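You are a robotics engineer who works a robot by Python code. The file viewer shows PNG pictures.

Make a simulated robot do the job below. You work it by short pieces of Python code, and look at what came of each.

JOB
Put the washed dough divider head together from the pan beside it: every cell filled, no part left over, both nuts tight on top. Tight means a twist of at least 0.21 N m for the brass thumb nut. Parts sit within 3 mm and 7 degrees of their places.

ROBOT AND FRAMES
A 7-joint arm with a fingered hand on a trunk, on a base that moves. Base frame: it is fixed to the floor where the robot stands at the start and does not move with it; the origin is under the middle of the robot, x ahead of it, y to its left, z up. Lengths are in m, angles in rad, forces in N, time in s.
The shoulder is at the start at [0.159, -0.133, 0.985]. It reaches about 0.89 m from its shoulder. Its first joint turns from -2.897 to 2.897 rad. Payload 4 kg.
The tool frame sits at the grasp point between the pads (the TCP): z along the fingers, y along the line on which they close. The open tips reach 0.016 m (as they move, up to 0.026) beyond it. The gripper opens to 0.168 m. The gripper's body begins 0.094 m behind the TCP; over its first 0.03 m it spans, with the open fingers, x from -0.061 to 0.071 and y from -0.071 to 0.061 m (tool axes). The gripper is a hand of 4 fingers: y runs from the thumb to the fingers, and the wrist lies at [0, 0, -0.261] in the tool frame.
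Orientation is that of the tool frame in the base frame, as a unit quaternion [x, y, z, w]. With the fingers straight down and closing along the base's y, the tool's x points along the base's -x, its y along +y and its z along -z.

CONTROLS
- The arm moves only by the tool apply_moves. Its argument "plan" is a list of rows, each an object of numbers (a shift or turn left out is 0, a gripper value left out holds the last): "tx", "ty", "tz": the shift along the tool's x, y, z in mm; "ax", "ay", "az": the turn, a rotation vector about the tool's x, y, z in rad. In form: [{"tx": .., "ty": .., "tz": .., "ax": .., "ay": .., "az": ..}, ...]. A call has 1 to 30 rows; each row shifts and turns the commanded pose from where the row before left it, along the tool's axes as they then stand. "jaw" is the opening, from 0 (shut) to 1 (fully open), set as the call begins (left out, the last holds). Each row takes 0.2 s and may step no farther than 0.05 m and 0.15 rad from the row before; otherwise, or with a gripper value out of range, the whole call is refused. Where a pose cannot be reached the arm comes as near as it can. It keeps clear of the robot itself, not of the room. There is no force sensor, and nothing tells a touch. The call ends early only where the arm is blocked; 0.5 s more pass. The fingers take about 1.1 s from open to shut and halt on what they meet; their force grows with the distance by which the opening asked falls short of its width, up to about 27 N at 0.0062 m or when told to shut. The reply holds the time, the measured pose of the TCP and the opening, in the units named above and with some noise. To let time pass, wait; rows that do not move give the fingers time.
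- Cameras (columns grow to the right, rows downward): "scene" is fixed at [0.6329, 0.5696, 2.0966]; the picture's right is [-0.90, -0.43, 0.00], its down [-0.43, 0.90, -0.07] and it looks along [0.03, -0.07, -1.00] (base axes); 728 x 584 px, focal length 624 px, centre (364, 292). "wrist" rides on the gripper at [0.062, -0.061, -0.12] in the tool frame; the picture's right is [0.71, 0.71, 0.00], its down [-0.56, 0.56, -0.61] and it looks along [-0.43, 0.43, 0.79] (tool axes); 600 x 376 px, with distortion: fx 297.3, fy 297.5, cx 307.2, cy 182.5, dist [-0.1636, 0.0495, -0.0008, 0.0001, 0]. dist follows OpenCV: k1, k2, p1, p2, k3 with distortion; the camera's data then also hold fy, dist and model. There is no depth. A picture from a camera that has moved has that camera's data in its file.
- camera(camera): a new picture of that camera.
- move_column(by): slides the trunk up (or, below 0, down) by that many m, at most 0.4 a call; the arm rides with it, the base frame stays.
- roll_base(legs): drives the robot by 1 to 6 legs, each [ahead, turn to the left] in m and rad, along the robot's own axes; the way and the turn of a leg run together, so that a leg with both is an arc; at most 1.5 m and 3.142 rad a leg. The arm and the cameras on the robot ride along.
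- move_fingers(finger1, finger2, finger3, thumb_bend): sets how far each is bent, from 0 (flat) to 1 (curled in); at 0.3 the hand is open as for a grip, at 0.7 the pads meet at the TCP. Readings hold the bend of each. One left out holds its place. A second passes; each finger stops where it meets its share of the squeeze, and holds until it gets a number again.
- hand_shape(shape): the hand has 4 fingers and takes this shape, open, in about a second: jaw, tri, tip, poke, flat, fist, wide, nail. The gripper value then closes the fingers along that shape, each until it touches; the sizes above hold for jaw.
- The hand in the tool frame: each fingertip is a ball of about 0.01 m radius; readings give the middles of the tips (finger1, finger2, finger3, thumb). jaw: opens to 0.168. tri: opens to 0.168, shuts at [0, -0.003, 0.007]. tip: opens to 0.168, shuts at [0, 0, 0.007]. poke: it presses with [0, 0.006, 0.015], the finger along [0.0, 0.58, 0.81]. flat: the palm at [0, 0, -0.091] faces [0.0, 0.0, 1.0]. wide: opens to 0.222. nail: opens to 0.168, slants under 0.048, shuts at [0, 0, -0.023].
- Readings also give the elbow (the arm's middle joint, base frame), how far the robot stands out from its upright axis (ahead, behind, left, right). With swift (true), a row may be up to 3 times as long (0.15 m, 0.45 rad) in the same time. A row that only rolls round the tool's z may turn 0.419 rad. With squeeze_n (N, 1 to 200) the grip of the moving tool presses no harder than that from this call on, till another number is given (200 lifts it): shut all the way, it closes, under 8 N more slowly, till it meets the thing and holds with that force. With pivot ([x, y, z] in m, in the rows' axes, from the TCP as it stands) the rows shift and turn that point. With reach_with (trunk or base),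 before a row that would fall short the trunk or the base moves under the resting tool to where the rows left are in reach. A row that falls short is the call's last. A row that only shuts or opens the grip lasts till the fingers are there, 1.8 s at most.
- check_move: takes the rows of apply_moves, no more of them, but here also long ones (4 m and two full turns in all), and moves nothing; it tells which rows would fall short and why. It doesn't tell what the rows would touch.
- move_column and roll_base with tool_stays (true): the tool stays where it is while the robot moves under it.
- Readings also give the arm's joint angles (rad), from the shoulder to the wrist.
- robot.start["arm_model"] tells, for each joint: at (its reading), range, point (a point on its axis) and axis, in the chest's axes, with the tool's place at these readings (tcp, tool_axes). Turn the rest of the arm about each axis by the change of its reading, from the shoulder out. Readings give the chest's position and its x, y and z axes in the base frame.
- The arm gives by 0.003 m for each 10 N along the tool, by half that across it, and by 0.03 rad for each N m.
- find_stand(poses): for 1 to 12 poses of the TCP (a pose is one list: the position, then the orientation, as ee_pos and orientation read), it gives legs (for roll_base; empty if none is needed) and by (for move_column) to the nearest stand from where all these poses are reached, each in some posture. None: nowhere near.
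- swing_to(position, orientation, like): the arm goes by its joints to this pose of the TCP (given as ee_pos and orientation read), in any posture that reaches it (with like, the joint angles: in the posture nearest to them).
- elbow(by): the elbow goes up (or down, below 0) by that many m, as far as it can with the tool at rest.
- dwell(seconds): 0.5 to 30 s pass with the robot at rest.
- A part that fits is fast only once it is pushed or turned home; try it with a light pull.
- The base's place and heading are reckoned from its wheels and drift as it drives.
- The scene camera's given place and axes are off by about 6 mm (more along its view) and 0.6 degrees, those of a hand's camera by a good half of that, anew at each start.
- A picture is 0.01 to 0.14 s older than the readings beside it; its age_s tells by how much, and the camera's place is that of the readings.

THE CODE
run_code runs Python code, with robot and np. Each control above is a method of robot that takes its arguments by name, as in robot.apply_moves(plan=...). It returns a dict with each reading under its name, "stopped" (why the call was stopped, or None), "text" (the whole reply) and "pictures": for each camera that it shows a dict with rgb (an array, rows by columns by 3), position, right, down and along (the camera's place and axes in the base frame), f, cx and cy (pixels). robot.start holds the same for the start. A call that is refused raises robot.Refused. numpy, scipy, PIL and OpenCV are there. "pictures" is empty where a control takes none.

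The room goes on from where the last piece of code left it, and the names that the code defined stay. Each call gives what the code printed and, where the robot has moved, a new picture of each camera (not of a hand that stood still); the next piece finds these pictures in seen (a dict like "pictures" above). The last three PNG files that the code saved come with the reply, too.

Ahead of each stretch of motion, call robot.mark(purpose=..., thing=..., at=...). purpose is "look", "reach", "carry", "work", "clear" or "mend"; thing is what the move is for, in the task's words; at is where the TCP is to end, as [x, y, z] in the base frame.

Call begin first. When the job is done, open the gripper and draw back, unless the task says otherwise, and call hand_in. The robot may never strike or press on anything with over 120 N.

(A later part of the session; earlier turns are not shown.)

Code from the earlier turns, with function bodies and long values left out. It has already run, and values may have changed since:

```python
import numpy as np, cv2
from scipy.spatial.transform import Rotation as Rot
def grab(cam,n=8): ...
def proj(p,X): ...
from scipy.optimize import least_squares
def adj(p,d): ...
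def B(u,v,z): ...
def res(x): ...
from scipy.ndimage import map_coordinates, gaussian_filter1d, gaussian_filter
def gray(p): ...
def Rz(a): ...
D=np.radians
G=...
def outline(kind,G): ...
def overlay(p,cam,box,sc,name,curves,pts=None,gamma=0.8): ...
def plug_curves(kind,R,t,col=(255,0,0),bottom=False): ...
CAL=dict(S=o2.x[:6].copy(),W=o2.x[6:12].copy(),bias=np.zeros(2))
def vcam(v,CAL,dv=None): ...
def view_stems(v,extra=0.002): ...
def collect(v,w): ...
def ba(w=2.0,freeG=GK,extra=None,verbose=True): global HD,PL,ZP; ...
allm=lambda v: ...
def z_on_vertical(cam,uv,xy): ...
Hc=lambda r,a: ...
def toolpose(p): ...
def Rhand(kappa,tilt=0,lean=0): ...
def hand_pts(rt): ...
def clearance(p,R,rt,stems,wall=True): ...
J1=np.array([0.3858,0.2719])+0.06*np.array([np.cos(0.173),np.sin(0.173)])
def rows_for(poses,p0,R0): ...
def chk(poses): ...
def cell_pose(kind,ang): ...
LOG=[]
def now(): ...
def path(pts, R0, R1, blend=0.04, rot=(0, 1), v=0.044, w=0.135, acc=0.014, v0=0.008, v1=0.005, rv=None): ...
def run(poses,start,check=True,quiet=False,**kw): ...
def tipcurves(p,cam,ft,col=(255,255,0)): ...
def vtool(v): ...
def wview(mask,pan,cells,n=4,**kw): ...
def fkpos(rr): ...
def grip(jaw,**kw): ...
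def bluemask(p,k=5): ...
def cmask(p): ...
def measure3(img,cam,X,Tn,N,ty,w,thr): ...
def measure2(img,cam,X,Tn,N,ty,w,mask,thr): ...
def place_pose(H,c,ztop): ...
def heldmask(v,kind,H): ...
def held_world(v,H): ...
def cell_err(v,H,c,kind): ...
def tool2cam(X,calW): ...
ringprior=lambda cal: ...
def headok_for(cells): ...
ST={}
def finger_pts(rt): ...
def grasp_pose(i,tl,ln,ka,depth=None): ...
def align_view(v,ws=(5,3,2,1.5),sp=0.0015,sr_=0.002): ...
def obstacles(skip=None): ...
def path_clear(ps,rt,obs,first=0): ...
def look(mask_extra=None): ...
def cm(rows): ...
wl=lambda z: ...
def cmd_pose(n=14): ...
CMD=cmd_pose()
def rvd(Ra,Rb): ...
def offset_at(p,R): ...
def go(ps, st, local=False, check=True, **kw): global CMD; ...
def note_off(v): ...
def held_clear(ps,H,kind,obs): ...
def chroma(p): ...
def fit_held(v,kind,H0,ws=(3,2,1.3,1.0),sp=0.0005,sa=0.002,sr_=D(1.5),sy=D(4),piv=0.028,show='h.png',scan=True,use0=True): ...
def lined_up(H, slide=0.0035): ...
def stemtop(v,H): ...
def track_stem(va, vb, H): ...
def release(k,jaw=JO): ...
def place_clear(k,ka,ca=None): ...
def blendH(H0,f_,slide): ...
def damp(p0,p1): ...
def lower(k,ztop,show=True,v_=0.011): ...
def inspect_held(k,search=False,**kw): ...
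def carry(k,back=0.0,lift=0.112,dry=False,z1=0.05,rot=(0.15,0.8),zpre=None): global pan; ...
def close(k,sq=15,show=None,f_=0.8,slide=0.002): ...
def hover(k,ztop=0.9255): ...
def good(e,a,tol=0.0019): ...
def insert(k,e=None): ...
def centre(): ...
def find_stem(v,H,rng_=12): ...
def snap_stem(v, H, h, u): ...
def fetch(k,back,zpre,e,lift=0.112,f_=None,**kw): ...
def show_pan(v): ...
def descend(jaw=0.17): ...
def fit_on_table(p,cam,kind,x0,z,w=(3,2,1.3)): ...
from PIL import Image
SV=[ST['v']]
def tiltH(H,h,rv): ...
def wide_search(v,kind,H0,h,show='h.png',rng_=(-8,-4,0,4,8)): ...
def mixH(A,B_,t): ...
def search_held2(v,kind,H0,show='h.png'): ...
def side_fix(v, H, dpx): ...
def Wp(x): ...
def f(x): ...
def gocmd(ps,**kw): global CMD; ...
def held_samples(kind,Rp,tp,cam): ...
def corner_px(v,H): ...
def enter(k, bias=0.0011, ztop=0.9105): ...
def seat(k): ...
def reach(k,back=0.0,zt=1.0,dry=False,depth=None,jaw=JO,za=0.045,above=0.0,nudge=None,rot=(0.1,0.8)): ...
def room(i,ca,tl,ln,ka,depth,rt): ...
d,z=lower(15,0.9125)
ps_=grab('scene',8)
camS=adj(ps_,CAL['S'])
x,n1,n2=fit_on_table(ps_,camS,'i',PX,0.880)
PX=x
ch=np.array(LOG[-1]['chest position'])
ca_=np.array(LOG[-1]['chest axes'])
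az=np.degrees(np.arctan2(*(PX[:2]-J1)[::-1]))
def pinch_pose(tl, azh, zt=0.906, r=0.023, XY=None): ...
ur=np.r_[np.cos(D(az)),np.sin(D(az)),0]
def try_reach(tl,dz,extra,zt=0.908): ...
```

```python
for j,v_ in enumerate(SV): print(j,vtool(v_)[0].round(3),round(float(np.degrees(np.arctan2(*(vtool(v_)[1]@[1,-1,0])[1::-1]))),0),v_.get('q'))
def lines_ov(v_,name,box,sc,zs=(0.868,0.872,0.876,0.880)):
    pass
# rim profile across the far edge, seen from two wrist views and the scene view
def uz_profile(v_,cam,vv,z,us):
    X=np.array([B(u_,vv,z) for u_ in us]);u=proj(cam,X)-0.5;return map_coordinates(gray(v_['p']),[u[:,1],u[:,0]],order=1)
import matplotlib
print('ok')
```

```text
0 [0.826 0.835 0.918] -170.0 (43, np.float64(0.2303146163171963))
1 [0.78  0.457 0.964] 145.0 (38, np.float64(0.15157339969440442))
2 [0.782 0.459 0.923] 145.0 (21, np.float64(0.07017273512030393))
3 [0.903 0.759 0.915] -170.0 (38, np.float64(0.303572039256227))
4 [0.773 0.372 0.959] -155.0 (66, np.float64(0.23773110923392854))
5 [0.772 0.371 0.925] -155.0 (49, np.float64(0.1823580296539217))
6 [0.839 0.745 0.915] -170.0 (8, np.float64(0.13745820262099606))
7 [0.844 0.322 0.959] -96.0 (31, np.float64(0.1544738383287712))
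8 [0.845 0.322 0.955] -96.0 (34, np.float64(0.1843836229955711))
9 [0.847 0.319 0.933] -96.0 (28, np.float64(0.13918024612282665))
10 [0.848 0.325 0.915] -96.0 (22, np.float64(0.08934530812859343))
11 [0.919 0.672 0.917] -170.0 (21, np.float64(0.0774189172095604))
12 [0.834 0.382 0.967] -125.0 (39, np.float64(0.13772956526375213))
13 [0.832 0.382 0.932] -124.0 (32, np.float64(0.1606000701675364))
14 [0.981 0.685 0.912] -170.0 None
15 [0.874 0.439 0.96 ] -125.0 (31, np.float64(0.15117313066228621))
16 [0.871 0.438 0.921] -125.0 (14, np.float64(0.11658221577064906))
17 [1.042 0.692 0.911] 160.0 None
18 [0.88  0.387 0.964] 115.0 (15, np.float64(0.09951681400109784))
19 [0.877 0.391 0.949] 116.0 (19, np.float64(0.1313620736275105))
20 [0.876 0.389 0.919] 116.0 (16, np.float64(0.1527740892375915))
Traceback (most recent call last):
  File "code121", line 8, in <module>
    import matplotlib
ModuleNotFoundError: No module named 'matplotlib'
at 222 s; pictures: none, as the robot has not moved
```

```python
def crop2(p,box,sc,gain=1.0,gamma=0.7):
    x0,y0,x1,y1=box;c=cv2.resize(np.asarray(p['rgb'][y0:y1,x0:x1],np.float32),None,fx=sc,fy=sc,interpolation=cv2.INTER_CUBIC)
    return (255*np.clip(c*gain/255,0,1)**gamma).astype(np.uint8)
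def ortho(p,cam,z,u0,u1,v0,v1,res=0.0004,gain=1.0):
    us=np.arange(u0,u1,res);vs=np.arange(v1,v0,-res);U,Vv=np.meshgrid(us,vs);o_=B(0,0,z);eu_=B(1,0,z)-o_;ev_=B(0,1,z)-o_
    X=o_+U.reshape(-1,1)*eu_+Vv.reshape(-1,1)*ev_;u=proj(cam,X)-0.5;dv=X-cam['position'];bad=(dv@cam['along'])/np.linalg.norm(dv,axis=1)<0.5;u[bad]=-10
    a=cv2.remap(np.asarray(p['rgb'],np.float32),u[:,0].reshape(U.shape).astype(np.float32),u[:,1].reshape(U.shape).astype(np.float32),cv2.INTER_CUBIC)
    return (255*np.clip(a*gain/255,0,1)**0.7).astype(np.uint8)
rows_=[]
for z in (0.868,0.874,0.880):
    rows_.append(np.hstack([ortho(SV[j]['p'],vcam(SV[j],CAL),z,0.52,0.62,0.80,0.90) for j in (11,14,17)]+[ortho(ps_,camS,z,0.52,0.62,0.80,0.90)]))
im=np.vstack(rows_)
for k in range(4): im[:,k*250+120]=[255,0,0]
Image.fromarray(im).save('z.png')
```

```text
at 222 s; pictures: z.png
```

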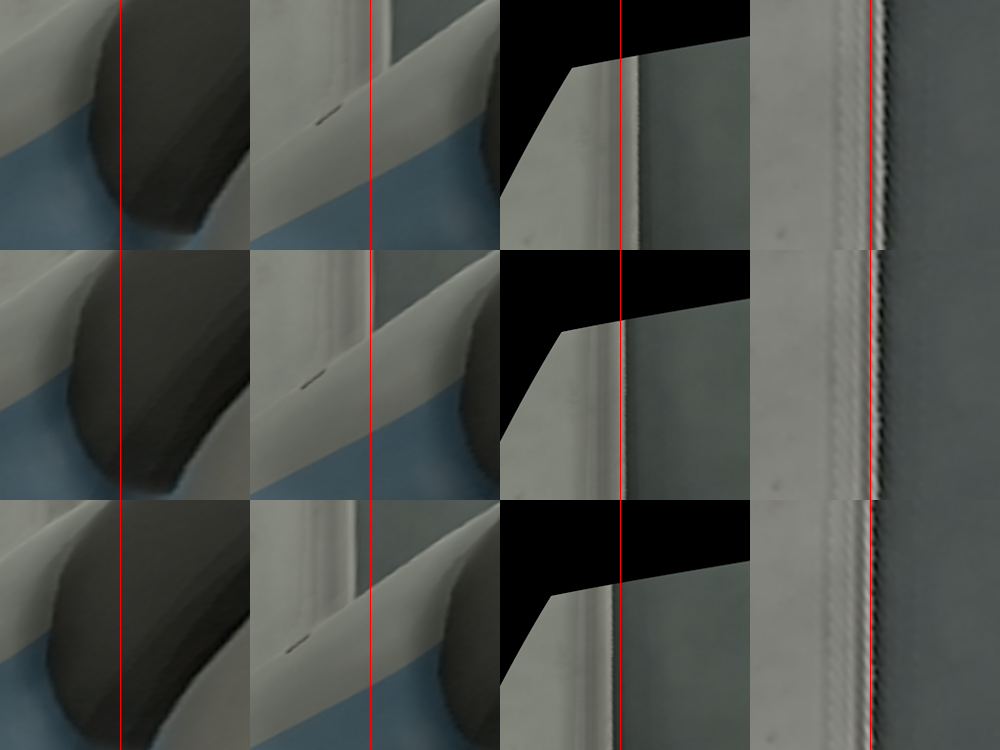

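```python
TL=80;DZ=0.062
gP,RP=pinch_pose(TL,az,0.908);side=np.array([np.sin(D(az)),-np.cos(D(az)),0])
st=vtool(ST['v']);pre=gP-ur*0.05+side*0.002+[0,0,DZ]
pts=[st[0],np.r_[st[0][:2],1.02],gP-ur*0.26+[0,0,DZ+0.035],pre]
ps=path(pts,st[1],RP,blend=[0.05,0.10],rot=(0.11,0.80),v0=0.004,v1=0.005,acc=0.012,v=0.046,w=0.14)
print(len(ps),path_clear(ps,0.0287,obstacles(),1))
for p,R in ps: print(p.round(3),round(float(np.degrees(np.arccos(-R[2,2]))),0),np.round(clearance(p,R,0.0287,obstacles()),3))
```

```text
22 [0.0104 0.0338 0.9272]
[0.876 0.389 0.928] 9.0 [0.005 0.498 0.907]
[0.876 0.389 0.949] 9.0 [0.01  0.498 0.927]
[0.876 0.39  0.98 ] 9.0 [0.033 0.497 0.959]
[0.877 0.411 1.014] 9.0 [0.064 0.481 0.993]
[0.88  0.454 1.02 ] 11.0 [0.068 0.448 0.999]
[0.883 0.494 1.021] 16.0 [0.064 0.421 0.996]
[0.885 0.53  1.021] 22.0 [0.057 0.4   0.993]
[0.887 0.562 1.021] 28.0 [0.053 0.381 0.991]
[0.889 0.594 1.021] 34.0 [0.055 0.364 0.989]
[0.891 0.624 1.021] 40.0 [0.06  0.349 0.988]
[0.893 0.654 1.021] 46.0 [0.073 0.321 0.987]
[0.895 0.685 1.021] 52.0 [0.088 0.291 0.987]
[0.897 0.717 1.022] 58.0 [0.086 0.26  0.987]
[0.901 0.75  1.021] 64.0 [0.091 0.229 0.987]
[0.909 0.786 1.02 ] 70.0 [0.103 0.196 0.984]
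[0.924 0.826 1.017] 75.0 [0.092 0.161 0.978]
[0.946 0.864 1.011] 79.0 [0.095 0.128 0.97 ]
[0.973 0.898 1.005] 80.0 [0.112 0.099 0.962]
[1.    0.93  0.998] 80.0 [0.135 0.073 0.955]
[1.021 0.954 0.992] 80.0 [0.157 0.053 0.95 ]
[1.035 0.97  0.989] 80.0 [0.172 0.04  0.946]
[1.042 0.977 0.987] 80.0 [0.18  0.034 0.945]
at 222 s; pictures: none, as the robot has not moved
```

```python
robot.mark(purpose='mend',thing='inner plug',at=gP.round(4).tolist())
go(ps,st)
r_=robot.move_column(by=-DZ);LOG.append(r_);print(r_['text'])
CMDold=CMD;CMD=cmd_pose();print((CMD[0]-CMDold[0]).round(4),rvd(CMD[1],CMDold[1]).round(4))
```

```text
rows 22 t 226.7 stopped None ee-cmd [ 3.   2.4 -0.9] w 0.0248 q [-0.342, -0.478, 1.194, 0.99, 0.141, -0.431, 2.435] chest z 1.1048 
time: 228.0
ee_pos: [1.0438, 0.9828, 0.9268]
orientation: [0.766, 0.031, 0.437, -0.47]
gripper_width: 0.0248
shape: jaw
bend: [0.64, 0.65, 0.65, 0.64]
fingertips: [[0.0203, 0.0001, 0.0069], [0.0002, 0.0204, 0.006], [-0.0212, -0.0002, 0.0058], [0.0004, -0.0212, 0.0065]]
joint angles: [-0.319, -0.508, 1.208, 0.969, 0.148, -0.424, 2.438]
elbow: [0.7306, 0.5783, 1.1057]
trunk travel left (down, up): [-0.528, 0.062]
robot x, y, heading: [0.3866, 0.2696, 0.171]
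stands out: [0.802, 0.262, 0.618, 0.267]
chest position: [0.3848, 0.2719, 1.0461]
chest axes: [[0.9851, 0.172, 0.0], [-0.172, 0.9851, -0.0002], [-0.0001, 0.0001, 1.0]]
cmd fit rms 0.29 tips [[0.0211, 0.0001, 0.0069], [-0.0001, 0.0208, 0.0061], [-0.021, -0.0001, 0.0061], [-0.0001, -0.021, 0.0059]]
[ 0.0016  0.0031 -0.0624] [-0.0008  0.0002  0.0006]
at 228 s; pictures: scene, wrist
```

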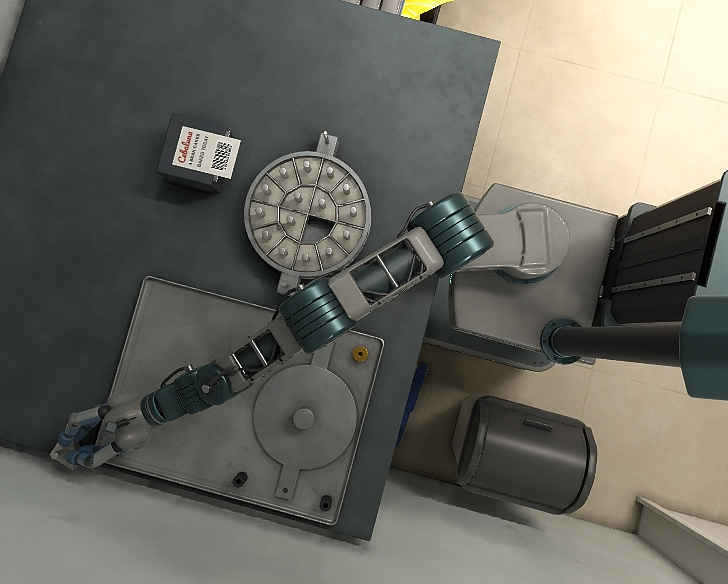

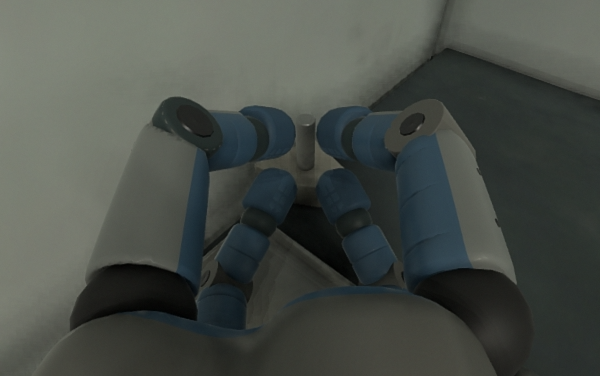

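```python
def stem_view(XY=None,zt=0.880,box=(240,90,380,230),show=True,guess=None):
    v=wview(None,[],{},n=8);v['head']=False;cam=vcam(v,CAL);x=PX if XY is None else XY
    pt,Rt=toolpose(v['p']);print('tool',pt.round(4),'low mid',(pt+Rt@[-0.0115,0.0115,0.0065]).round(4))
    if show: overlay(v['p'],cam,box,7,'h.png',plug_curves('i',Rz(x[2]),np.r_[x[:2],zt]),gamma=0.55)
    return v
v=stem_view()
pq=grab('scene',6);Image.fromarray(crop2(pq,(35,385,165,485),8)).save('s.png')
```

```text
tool [1.0449 0.9823 0.9272] low mid [1.0473 0.985  0.9101]
at 228 s; pictures: h.png, s.png
```

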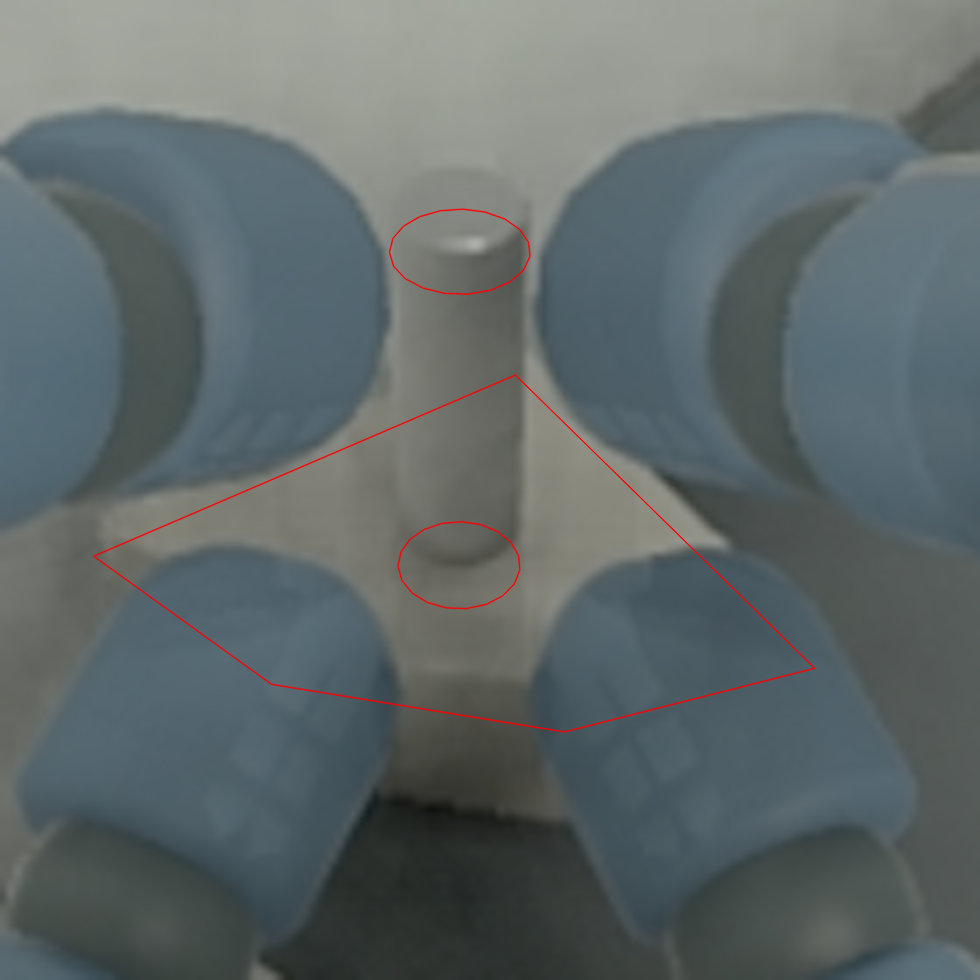

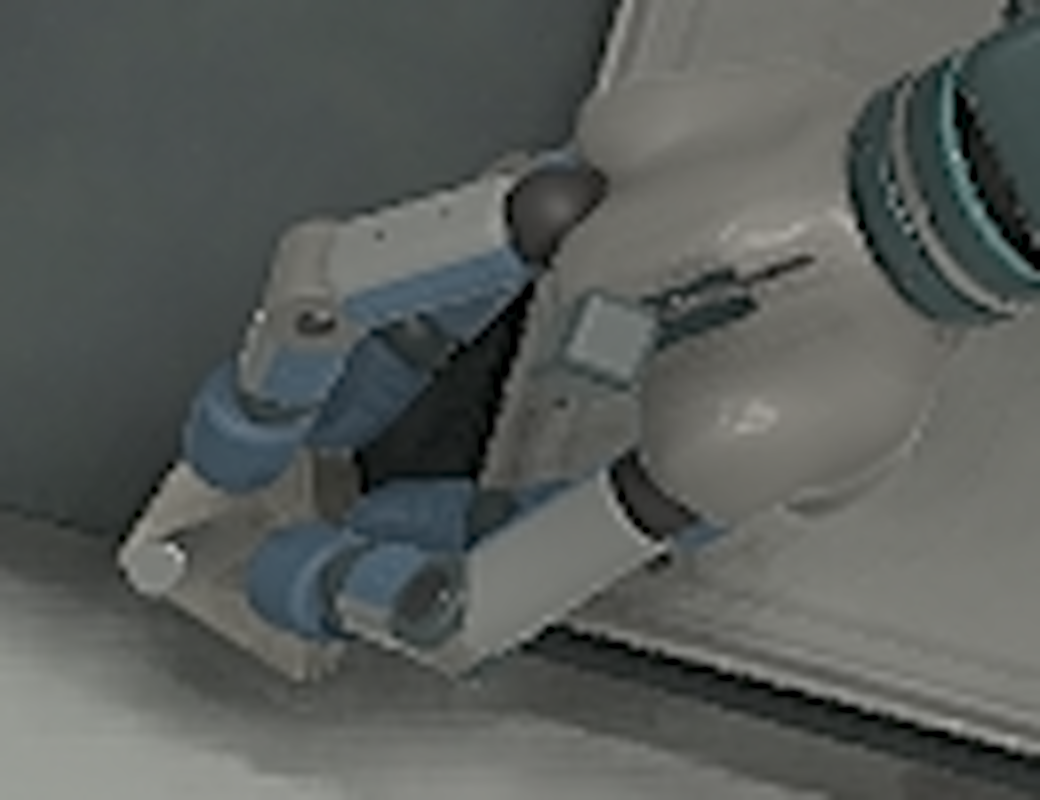

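```python
def ln_(a,b,n=60): return np.array([B(*(np.array(a)+(np.array(b)-np.array(a))*t)) for t in np.linspace(0,1,n)])
# table's end and far side, pan's rim: from the scene picture
Image.fromarray(np.hstack([ortho(ps_,camS,0.860,0.45,1.25,0.2,1.1,res=0.001,gain=1.4)])).save('s.png')
Image.fromarray(crop2(v['p'],(0,0,600,376),2,gain=1.6,gamma=0.8)).save('w.png')
pt,Rt=toolpose(v['p']);tips=pt+np.array(LOG[-1]['fingertips'])@Rt.T
cs=[]
for t_ in tips:
    d_=t_-camS['position'];d_/=np.linalg.norm(d_);a_=np.cross(d_,[0,1,0]);a_/=np.linalg.norm(a_);b_=np.cross(d_,a_);th=np.linspace(0,2*np.pi,25)
    cs.append((t_+0.0105*(np.outer(np.cos(th),a_)+np.outer(np.sin(th),b_)),(255,0,0)))
overlay(pq,adj(pq,CAL['S']),(35,385,165,485),8,'h.png',cs+plug_curves('i',Rz(PX[2]),np.r_[PX[:2],0.88]),gamma=0.7)
```

```text
at 228 s; pictures: s.png, w.png, h.png
```

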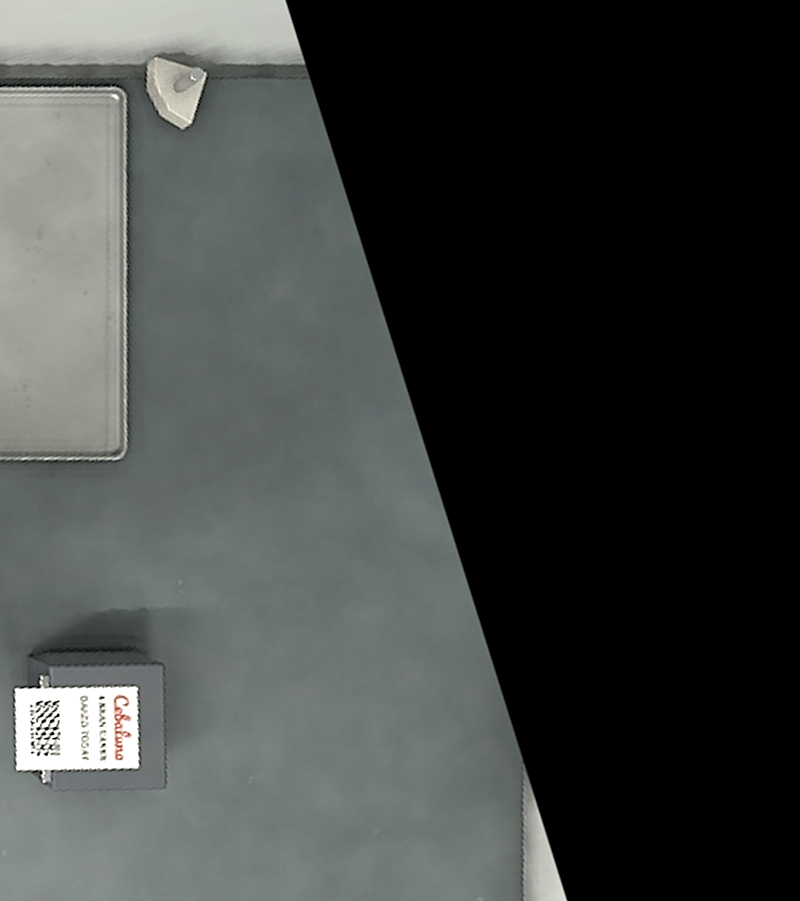

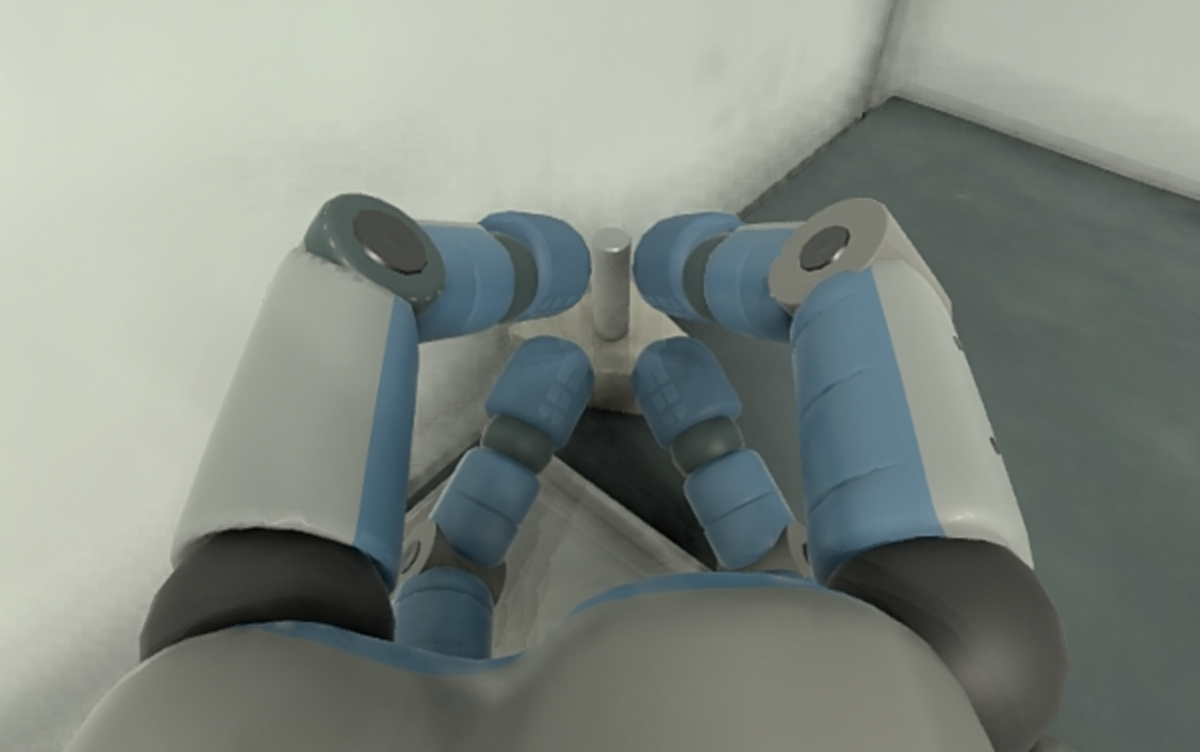

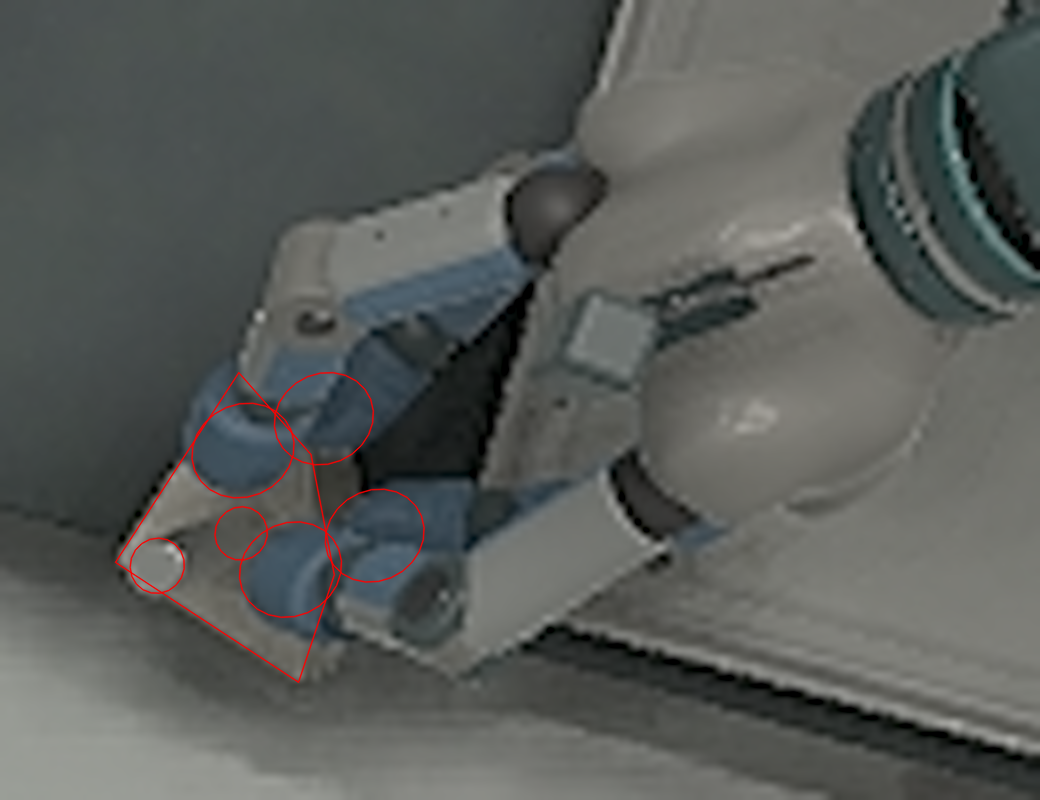

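```python
Vi=outline('i',G);print(Vi.round(4))
def plugW(P,x=None,zt=0.880):
    x=PX if x is None else x;return np.atleast_2d(P)@Rz(x[2]).T+np.r_[x[:2],zt]
def dist_line(cam,X,u):
    q=proj(cam,X);j=np.clip(np.argmin(np.linalg.norm(q-u,axis=1)),1,len(q)-2);t=q[j+1]-q[j-1];t/=np.linalg.norm(t);return (u-q[j])@[-t[1],t[0]]
seg=lambda a,b:a+(b-a)*np.linspace(0,1,60)[:,None]
def fit_low(v,obs,show=True):
    def f(d):
        cam=vcam(v,CAL,d[:6]);r=[];uf=0.974+d[6]
        for k,u in obs:
            u=np.array(u,float)
            if k=='corner': r+=list((proj(cam,B(uf,1.021,0.86))[0]-u)/0.7)
            if k=='far': r.append(dist_line(cam,ln_((uf,0.55,0.86),(uf,1.02,0.86)),u)/0.5)
            if k=='end': r.append(dist_line(cam,ln_((0.66,1.021,0.86),(0.97,1.021,0.86)),u)/0.7)
            if k=='rim': r.append(dist_line(cam,ln_((0.572,0.85,0.871),(0.572,1.0,0.871)),u)/1.0)
            if k=='top': r+=list((proj(cam,plugW([0,0,0.04]))[0]-u)/0.4)
            if k=='base': r+=list((proj(cam,plugW([0,0,0])-ur*0.0063)[0]-u)/0.5)
            if k=='ftop': r.append(dist_line(cam,plugW(seg(Vi[2],Vi[3])),u)/0.5)
            if k=='fbot': r.append(dist_line(cam,plugW(seg(Vi[2],Vi[3])-[0,0,0.0195]),u)/0.5)
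            if k=='left': r+=list((proj(cam,plugW(Vi[1]))[0]-u)/1.0)
        return np.r_[r,d[:3]/0.004,d[3:6]/0.015,d[6]/0.002]
    o_=least_squares(f,np.zeros(7),x_scale=1e-3);v['dv']=o_.x[:6];sd=np.sqrt(np.diag(np.linalg.inv(o_.jac.T@o_.jac)))
    print('res',o_.fun.round(1));print('dv',(o_.x*1e3).round(1),'sd',(sd*1e3).round(1))
    pt,Rt=vtool(v);p0,R0=toolpose(v['p']);mid=pt+Rt@[-0.0115,0.0115,0.0065]
    print('tool - reading (along, right, up) mm',(np.array([ur,side,[0,0,1]])@(pt-p0)*1e3).round(1),'tilt',np.degrees(np.arccos(-Rt[2,2])).round(2))
    print('low mid - stem (along, right) mm',(np.array([ur,side])@(mid-np.r_[PX[:2],0])*1e3).round(1),'z',mid[2].round(4))
    if show: overlay(v['p'],vcam(v,CAL),(150,20,600,320),2,'w.png',plug_curves('i',Rz(PX[2]),np.r_[PX[:2],0.88])+[(ln_((0.974,0.55,0.86),(0.974,1.021,0.86)),(255,0,0)),(ln_((0.5,1.021,0.86),(0.974,1.021,0.86)),(255,0,0)),(ln_((0.572,0.85,0.871),(0.572,1.0,0.871)),(255,0,0))],gamma=0.55)
fit_low(v,[('corner',(447.5,48)),('far',(600,99.5)),('end',(371,106.5)),('end',(400,84)),('rim',(277.5,228.5)),('rim',(356,286)),('top',(306.0,120.0)),('base',(305.7,171)),('ftop',(305.7,186)),('fbot',(305.7,205.4)),('left',(254,163.6))])
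```

```text
[[-0.0307  0.      0.    ]
 [ 0.0067 -0.0374  0.    ]
 [ 0.0199 -0.0146  0.    ]
 [ 0.0199  0.0146  0.    ]
 [ 0.0067  0.0374  0.    ]]
res [-0.9 -2.5  0.5 -2.9 -1.1  0.  -0.5 -0.2 -0.7 -0.5  1.1 -1.   2.1 -0.8  0.6 -0.7 -0.2 -0.7 -0.3 -0.2 -0.4 -0.1]
dv [-2.8 -0.9 -2.6 -4.  -3.2 -6.  -0.3] sd [0.6 0.9 1.  4.2 2.7 2.8 1.9]
tool - reading (along, right, up) mm [-2.6 -0.4 -2.7] tilt 79.95
low mid - stem (along, right) mm [-46.8   0.7] z 0.9074
at 228 s; pictures: w.png
```

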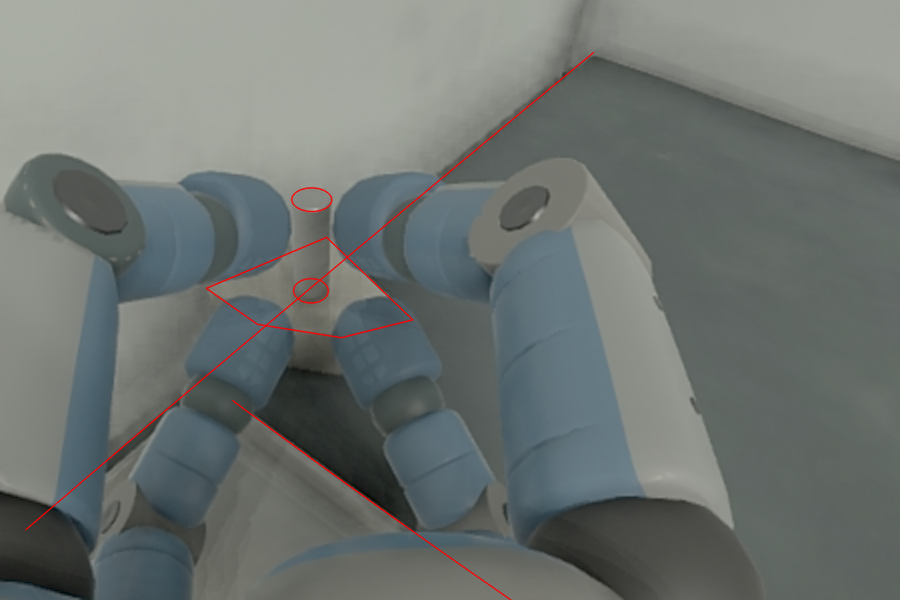

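```python
def lowmid(v): pt,Rt=vtool(v);return pt+Rt@[-0.0115,0.0115,0.0065]
def step_to(v,along,right,z,steps,**kw):
    tgt=np.r_[PX[:2],z]+ur*along+side*right;d=tgt-lowmid(v);print('move',(np.array([ur,side,[0,0,1]])@d*1e3).round(1))
    f_=np.cumsum(steps)/np.sum(steps);da=(d@ur)*ur
    ps=[(CMD[0]+da*t+(d-da)*min(1,t*1.6),CMD[1]) for t in f_]
    t=robot.check_move(plan=rows_for(ps,*CMD))['text'];print(t.split('\n')[0][:300])
    if kw.pop('dry',False): return
    return gocmd(ps,**kw)
r_=step_to(v,-0.012,0.001,0.9095,[4,7,8,7,5,3,1.5],jaw=0.223)
vp=v;v=wview(None,[],{},n=8);v['head']=False;v['dv']=vp['dv'].copy();print((np.array([ur,side])@(lowmid(v)-np.r_[PX[:2],0])*1e3).round(1),lowmid(v)[2],LOG[-1]['fingertips'])
overlay(v['p'],vcam(v,CAL),(240,110,380,250),7,'h.png',plug_curves('i',Rz(PX[2]),np.r_[PX[:2],0.88]),gamma=0.55)
Image.fromarray(crop2(v['p'],(0,0,600,376),2,gain=1.6,gamma=0.8)).save('w.png')
```

```text
move [34.8  0.3  2.1]
every row is in reach
rows 7 t 229.7 stopped None ee-cmd [-0.  -0.3 -1.6] w 0.0368 q [-0.463, -0.305, 1.368, 0.641, 0.079, -0.262, 2.386] chest z 1.0461 
[-13.2   1. ] 0.9095918275032062 [[0.0276, 0.0002, 0.0062], [-0.0001, 0.0285, 0.0058], [-0.0281, 0.0006, 0.0058], [-0.0002, -0.0285, 0.0064]]
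at 230 s; pictures: scene, wrist, h.png, w.png
```

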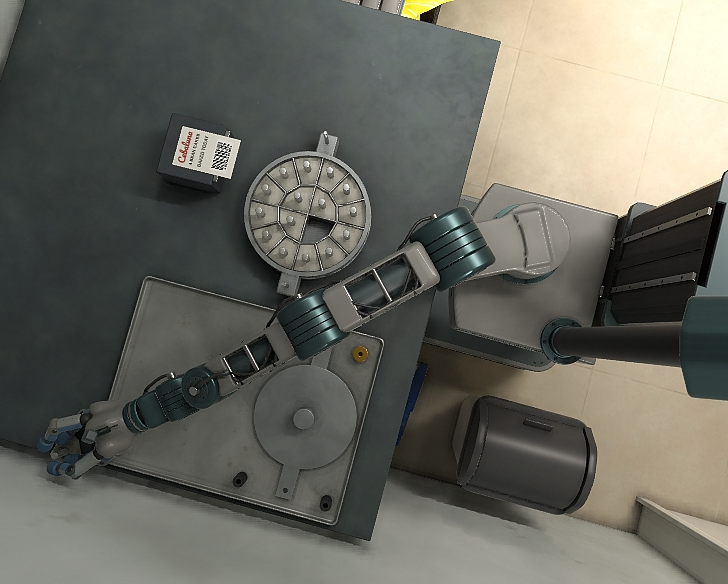

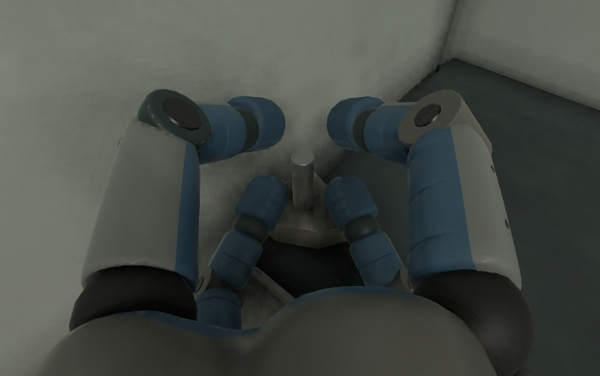

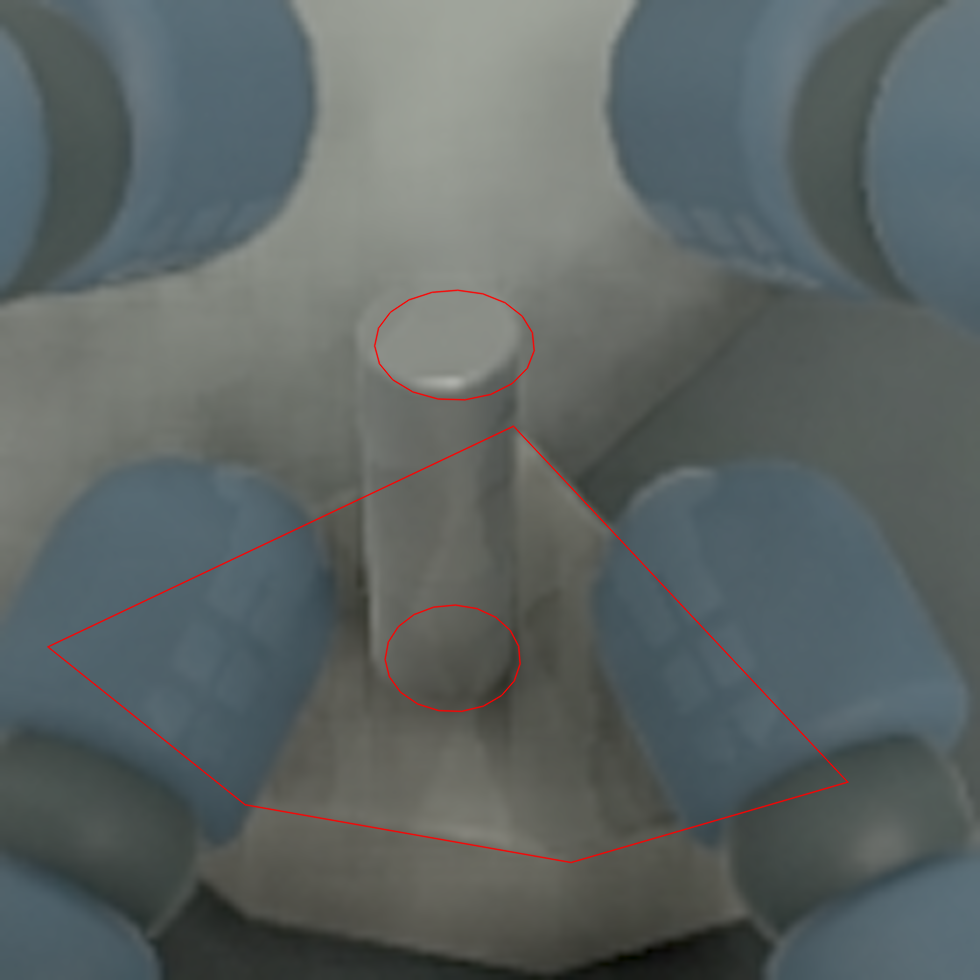

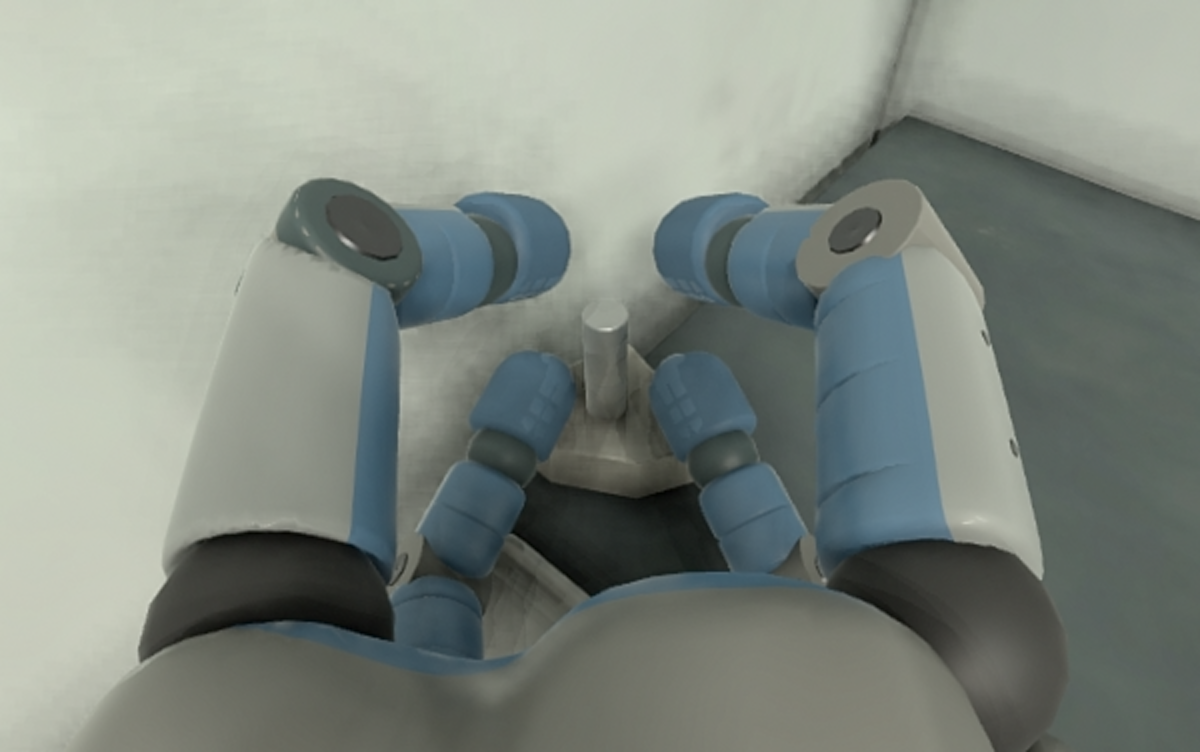

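```python
fit_low(v,[('corner',(454,58)),('far',(600,109.5)),('end',(401,99.5)),('end',(324,177.5)),('rim',(257,267.5)),('rim',(295,298)),('top',(302.9,157.9)),('base',(303.3,211.1)),('ftop',(302.9,229.3)),('fbot',(297.1,245.3))])
for al in (0.0,0.001,0.002,0.003):
    step_to(v,al,0.0008,0.9095,[3,3,3,2,2,1,1,0.5],dry=True)
w_=CMD[0]-0.261*CMD[1][:,2];ch=np.array(LOG[-1]['chest position']);j1=ch+0.06*np.array(LOG[-1]['chest axes'])[0];print(np.linalg.norm((w_-j1)[:2]),w_[2],j1)
```

```text
res [-2.3 -2.8  0.  -5.3  0.6 -0.3  0.1  0.2 -0.1 -0.9 -0.2 -0.7  0.7 -0.6 -0.2 -1.  -0.3 -0.3 -0.8 -0.2]
dv [ -2.4  -0.7  -3.9  -5.2  -4.7 -11.6  -0.3] sd [0.5 0.8 0.8 4.4 2.6 2.7 2. ]
tool - reading (along, right, up) mm [-2.2  0.6 -4. ] tilt 79.92
low mid - stem (along, right) mm [-12.8   2.1] z 0.9083
move [12.8 -1.3  1.2]
every row is in reach
move [13.8 -1.3  1.2]
every row is in reach
move [14.8 -1.3  1.2]
every row is in reach
move [15.8 -1.3  1.2]
every row is in reach
0.6991912373921958 0.9741599898966514 [0.444  0.2824 1.0461]
at 230 s; pictures: scene, wrist, w.png
```

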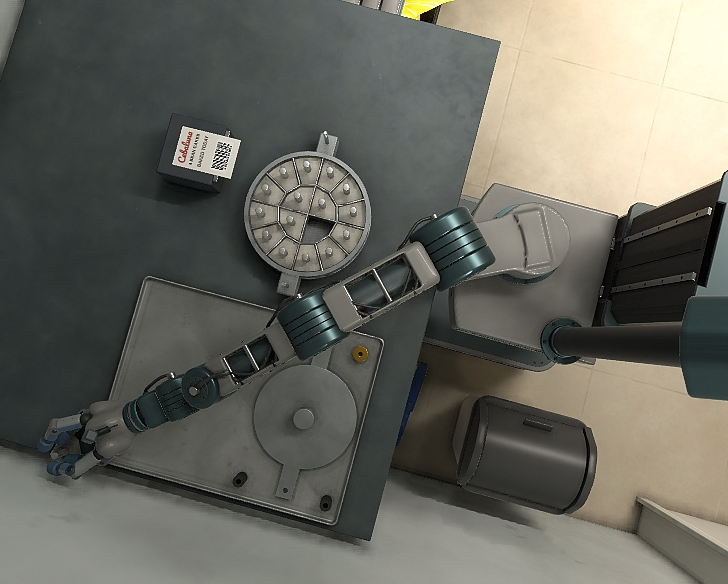

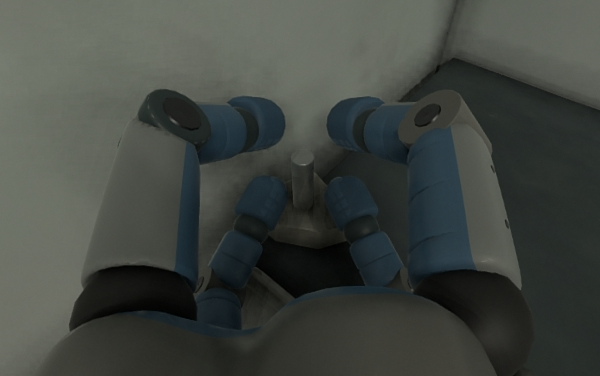

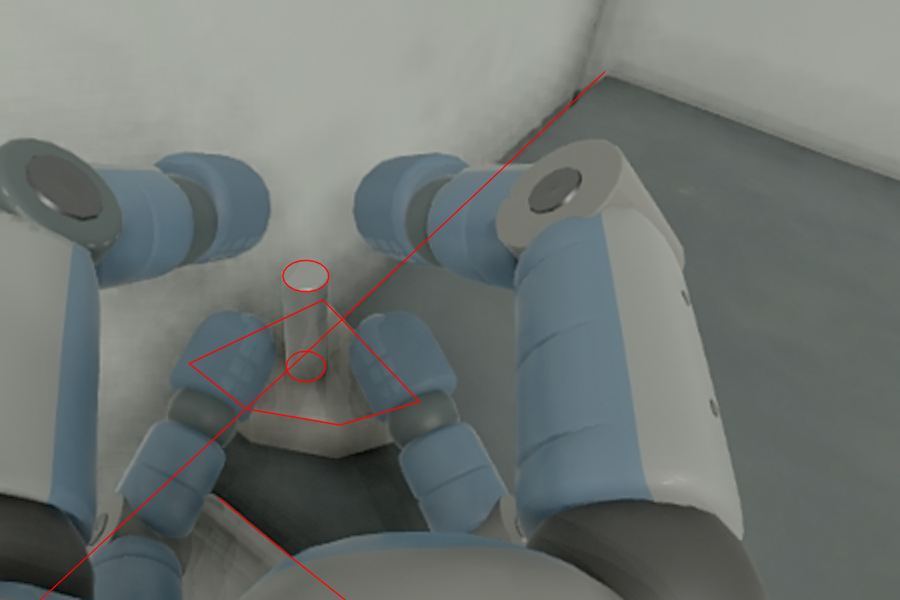

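```python
r_=step_to(v,0.001,0.001,0.9095,[3,3.5,3,2,1.5,0.8])
vp=v;v=wview(None,[],{},n=8);v['head']=False;v['dv']=vp['dv'].copy();print((np.array([ur,side])@(lowmid(v)-np.r_[PX[:2],0])*1e3).round(1),lowmid(v)[2],LOG[-1]['fingertips'])
overlay(v['p'],vcam(v,CAL),(240,130,380,270),7,'h.png',plug_curves('i',Rz(PX[2]),np.r_[PX[:2],0.88]),gamma=0.55)
pq=grab('scene',6);Image.fromarray(crop2(pq,(20,395,150,495),8)).save('s.png')
```

```text
move [13.8 -1.1  1.2]
every row is in reach
rows 6 t 231.3 stopped None ee-cmd [0.3 0.4 0.4] w 0.0368 q [-0.6, -0.12, 1.499, 0.382, 0.03, -0.134, 2.361] chest z 1.0461 
[2.6 0.5] 0.9091448710664364 [[0.0276, 0.0002, 0.0062], [-0.0001, 0.0285, 0.0058], [-0.0281, 0.0006, 0.0058], [-0.0002, -0.0285, 0.0064]]
at 231 s; pictures: scene, wrist, h.png, s.png
```

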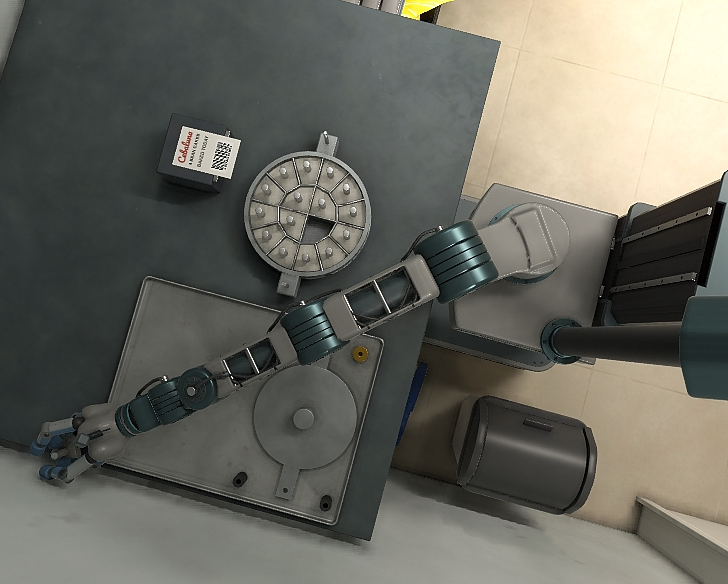

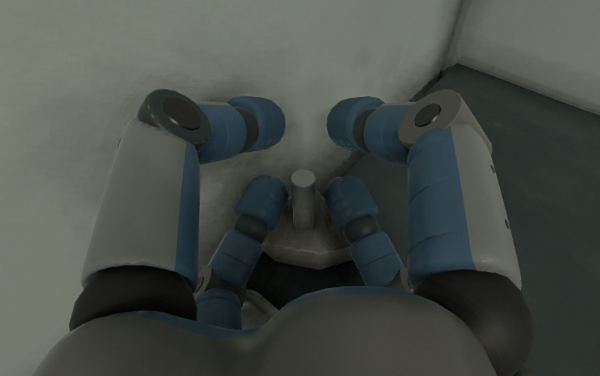

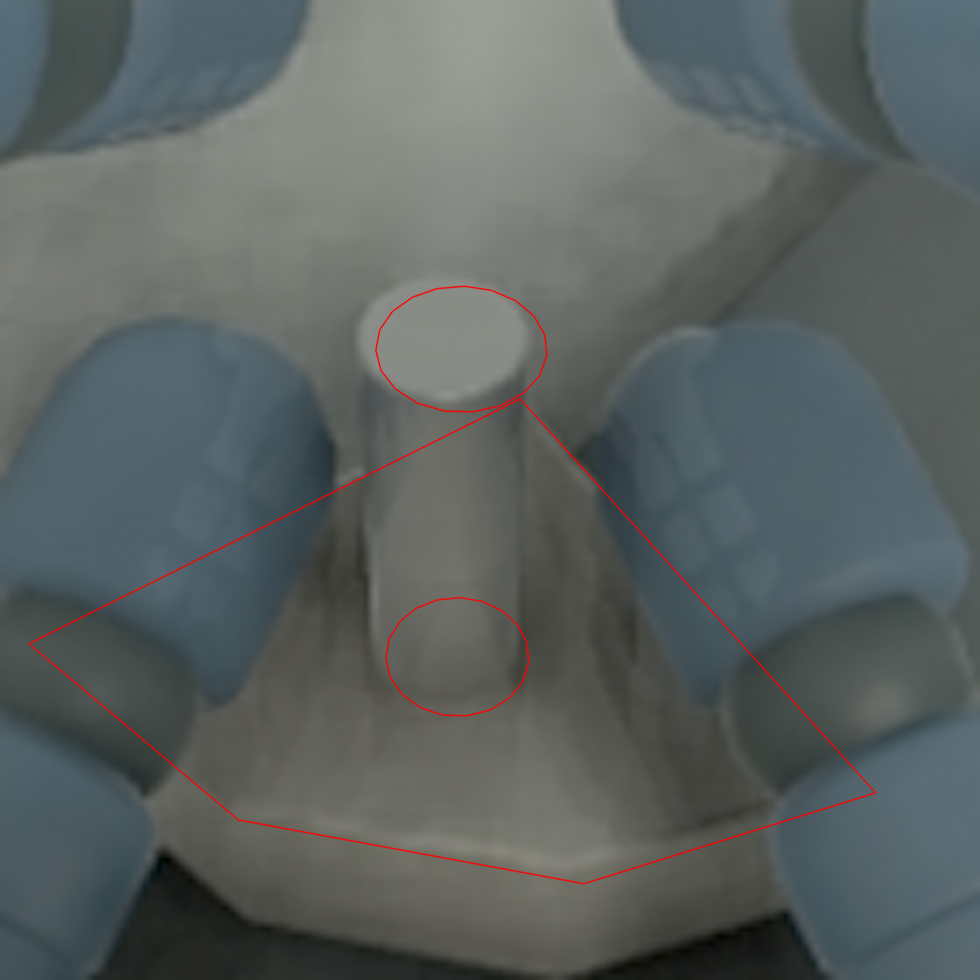

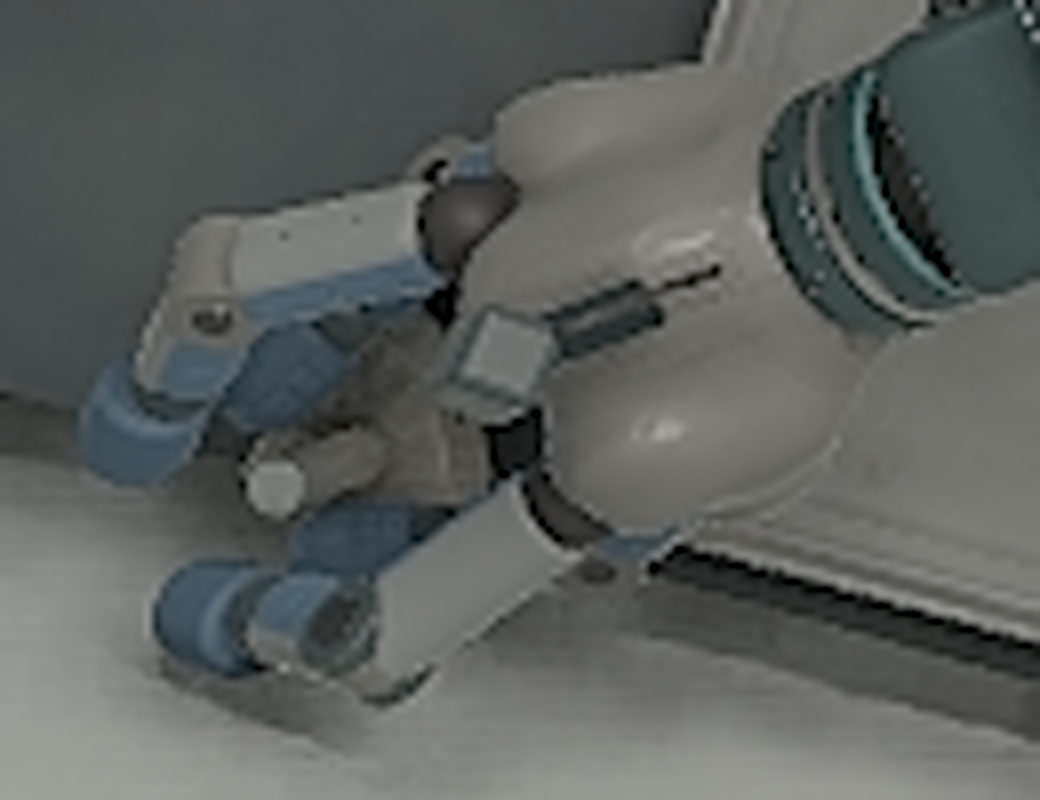

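```python
r_=robot.apply_moves(plan=[dict(tx=0.0)],squeeze_n=9);LOG.append(r_)
r_=robot.move_fingers(finger2=0.70,finger3=0.70);LOG.append(r_);print(r_['text'])
vq=v;v=wview(None,[],{},n=6);v['head']=False;v['dv']=vq['dv'].copy()
overlay(v['p'],vcam(v,CAL),(240,130,380,270),7,'h.png',plug_curves('i',Rz(PX[2]),np.r_[PX[:2],0.88]),gamma=0.55)
pq=grab('scene',6);Image.fromarray(crop2(pq,(20,395,150,495),8)).save('s.png')
```

```text
time: 232.8
ee_pos: [1.0746, 1.02, 0.9303]
orientation: [0.766, 0.031, 0.437, -0.471]
gripper_width: 0.0243
shape: fingers
bend: [0.61, 0.64, 0.63, 0.61]
fingertips: [[0.0276, 0.0002, 0.0062], [0.0, 0.0217, 0.0079], [-0.0217, 0.0001, 0.0076], [-0.0002, -0.0285, 0.0064]]
joint angles: [-0.6, -0.12, 1.499, 0.382, 0.03, -0.134, 2.361]
elbow: [0.7299, 0.6049, 1.0286]
trunk travel left (down, up): [-0.528, 0.062]
robot x, y, heading: [0.3866, 0.2696, 0.171]
stands out: [0.843, 0.262, 0.654, 0.267]
chest position: [0.3848, 0.272, 1.0461]
chest axes: [[0.9851, 0.172, -0.0001], [-0.172, 0.9851, -0.0003], [0.0, 0.0003, 1.0]]
at 233 s; pictures: scene, wrist, h.png, s.png
```

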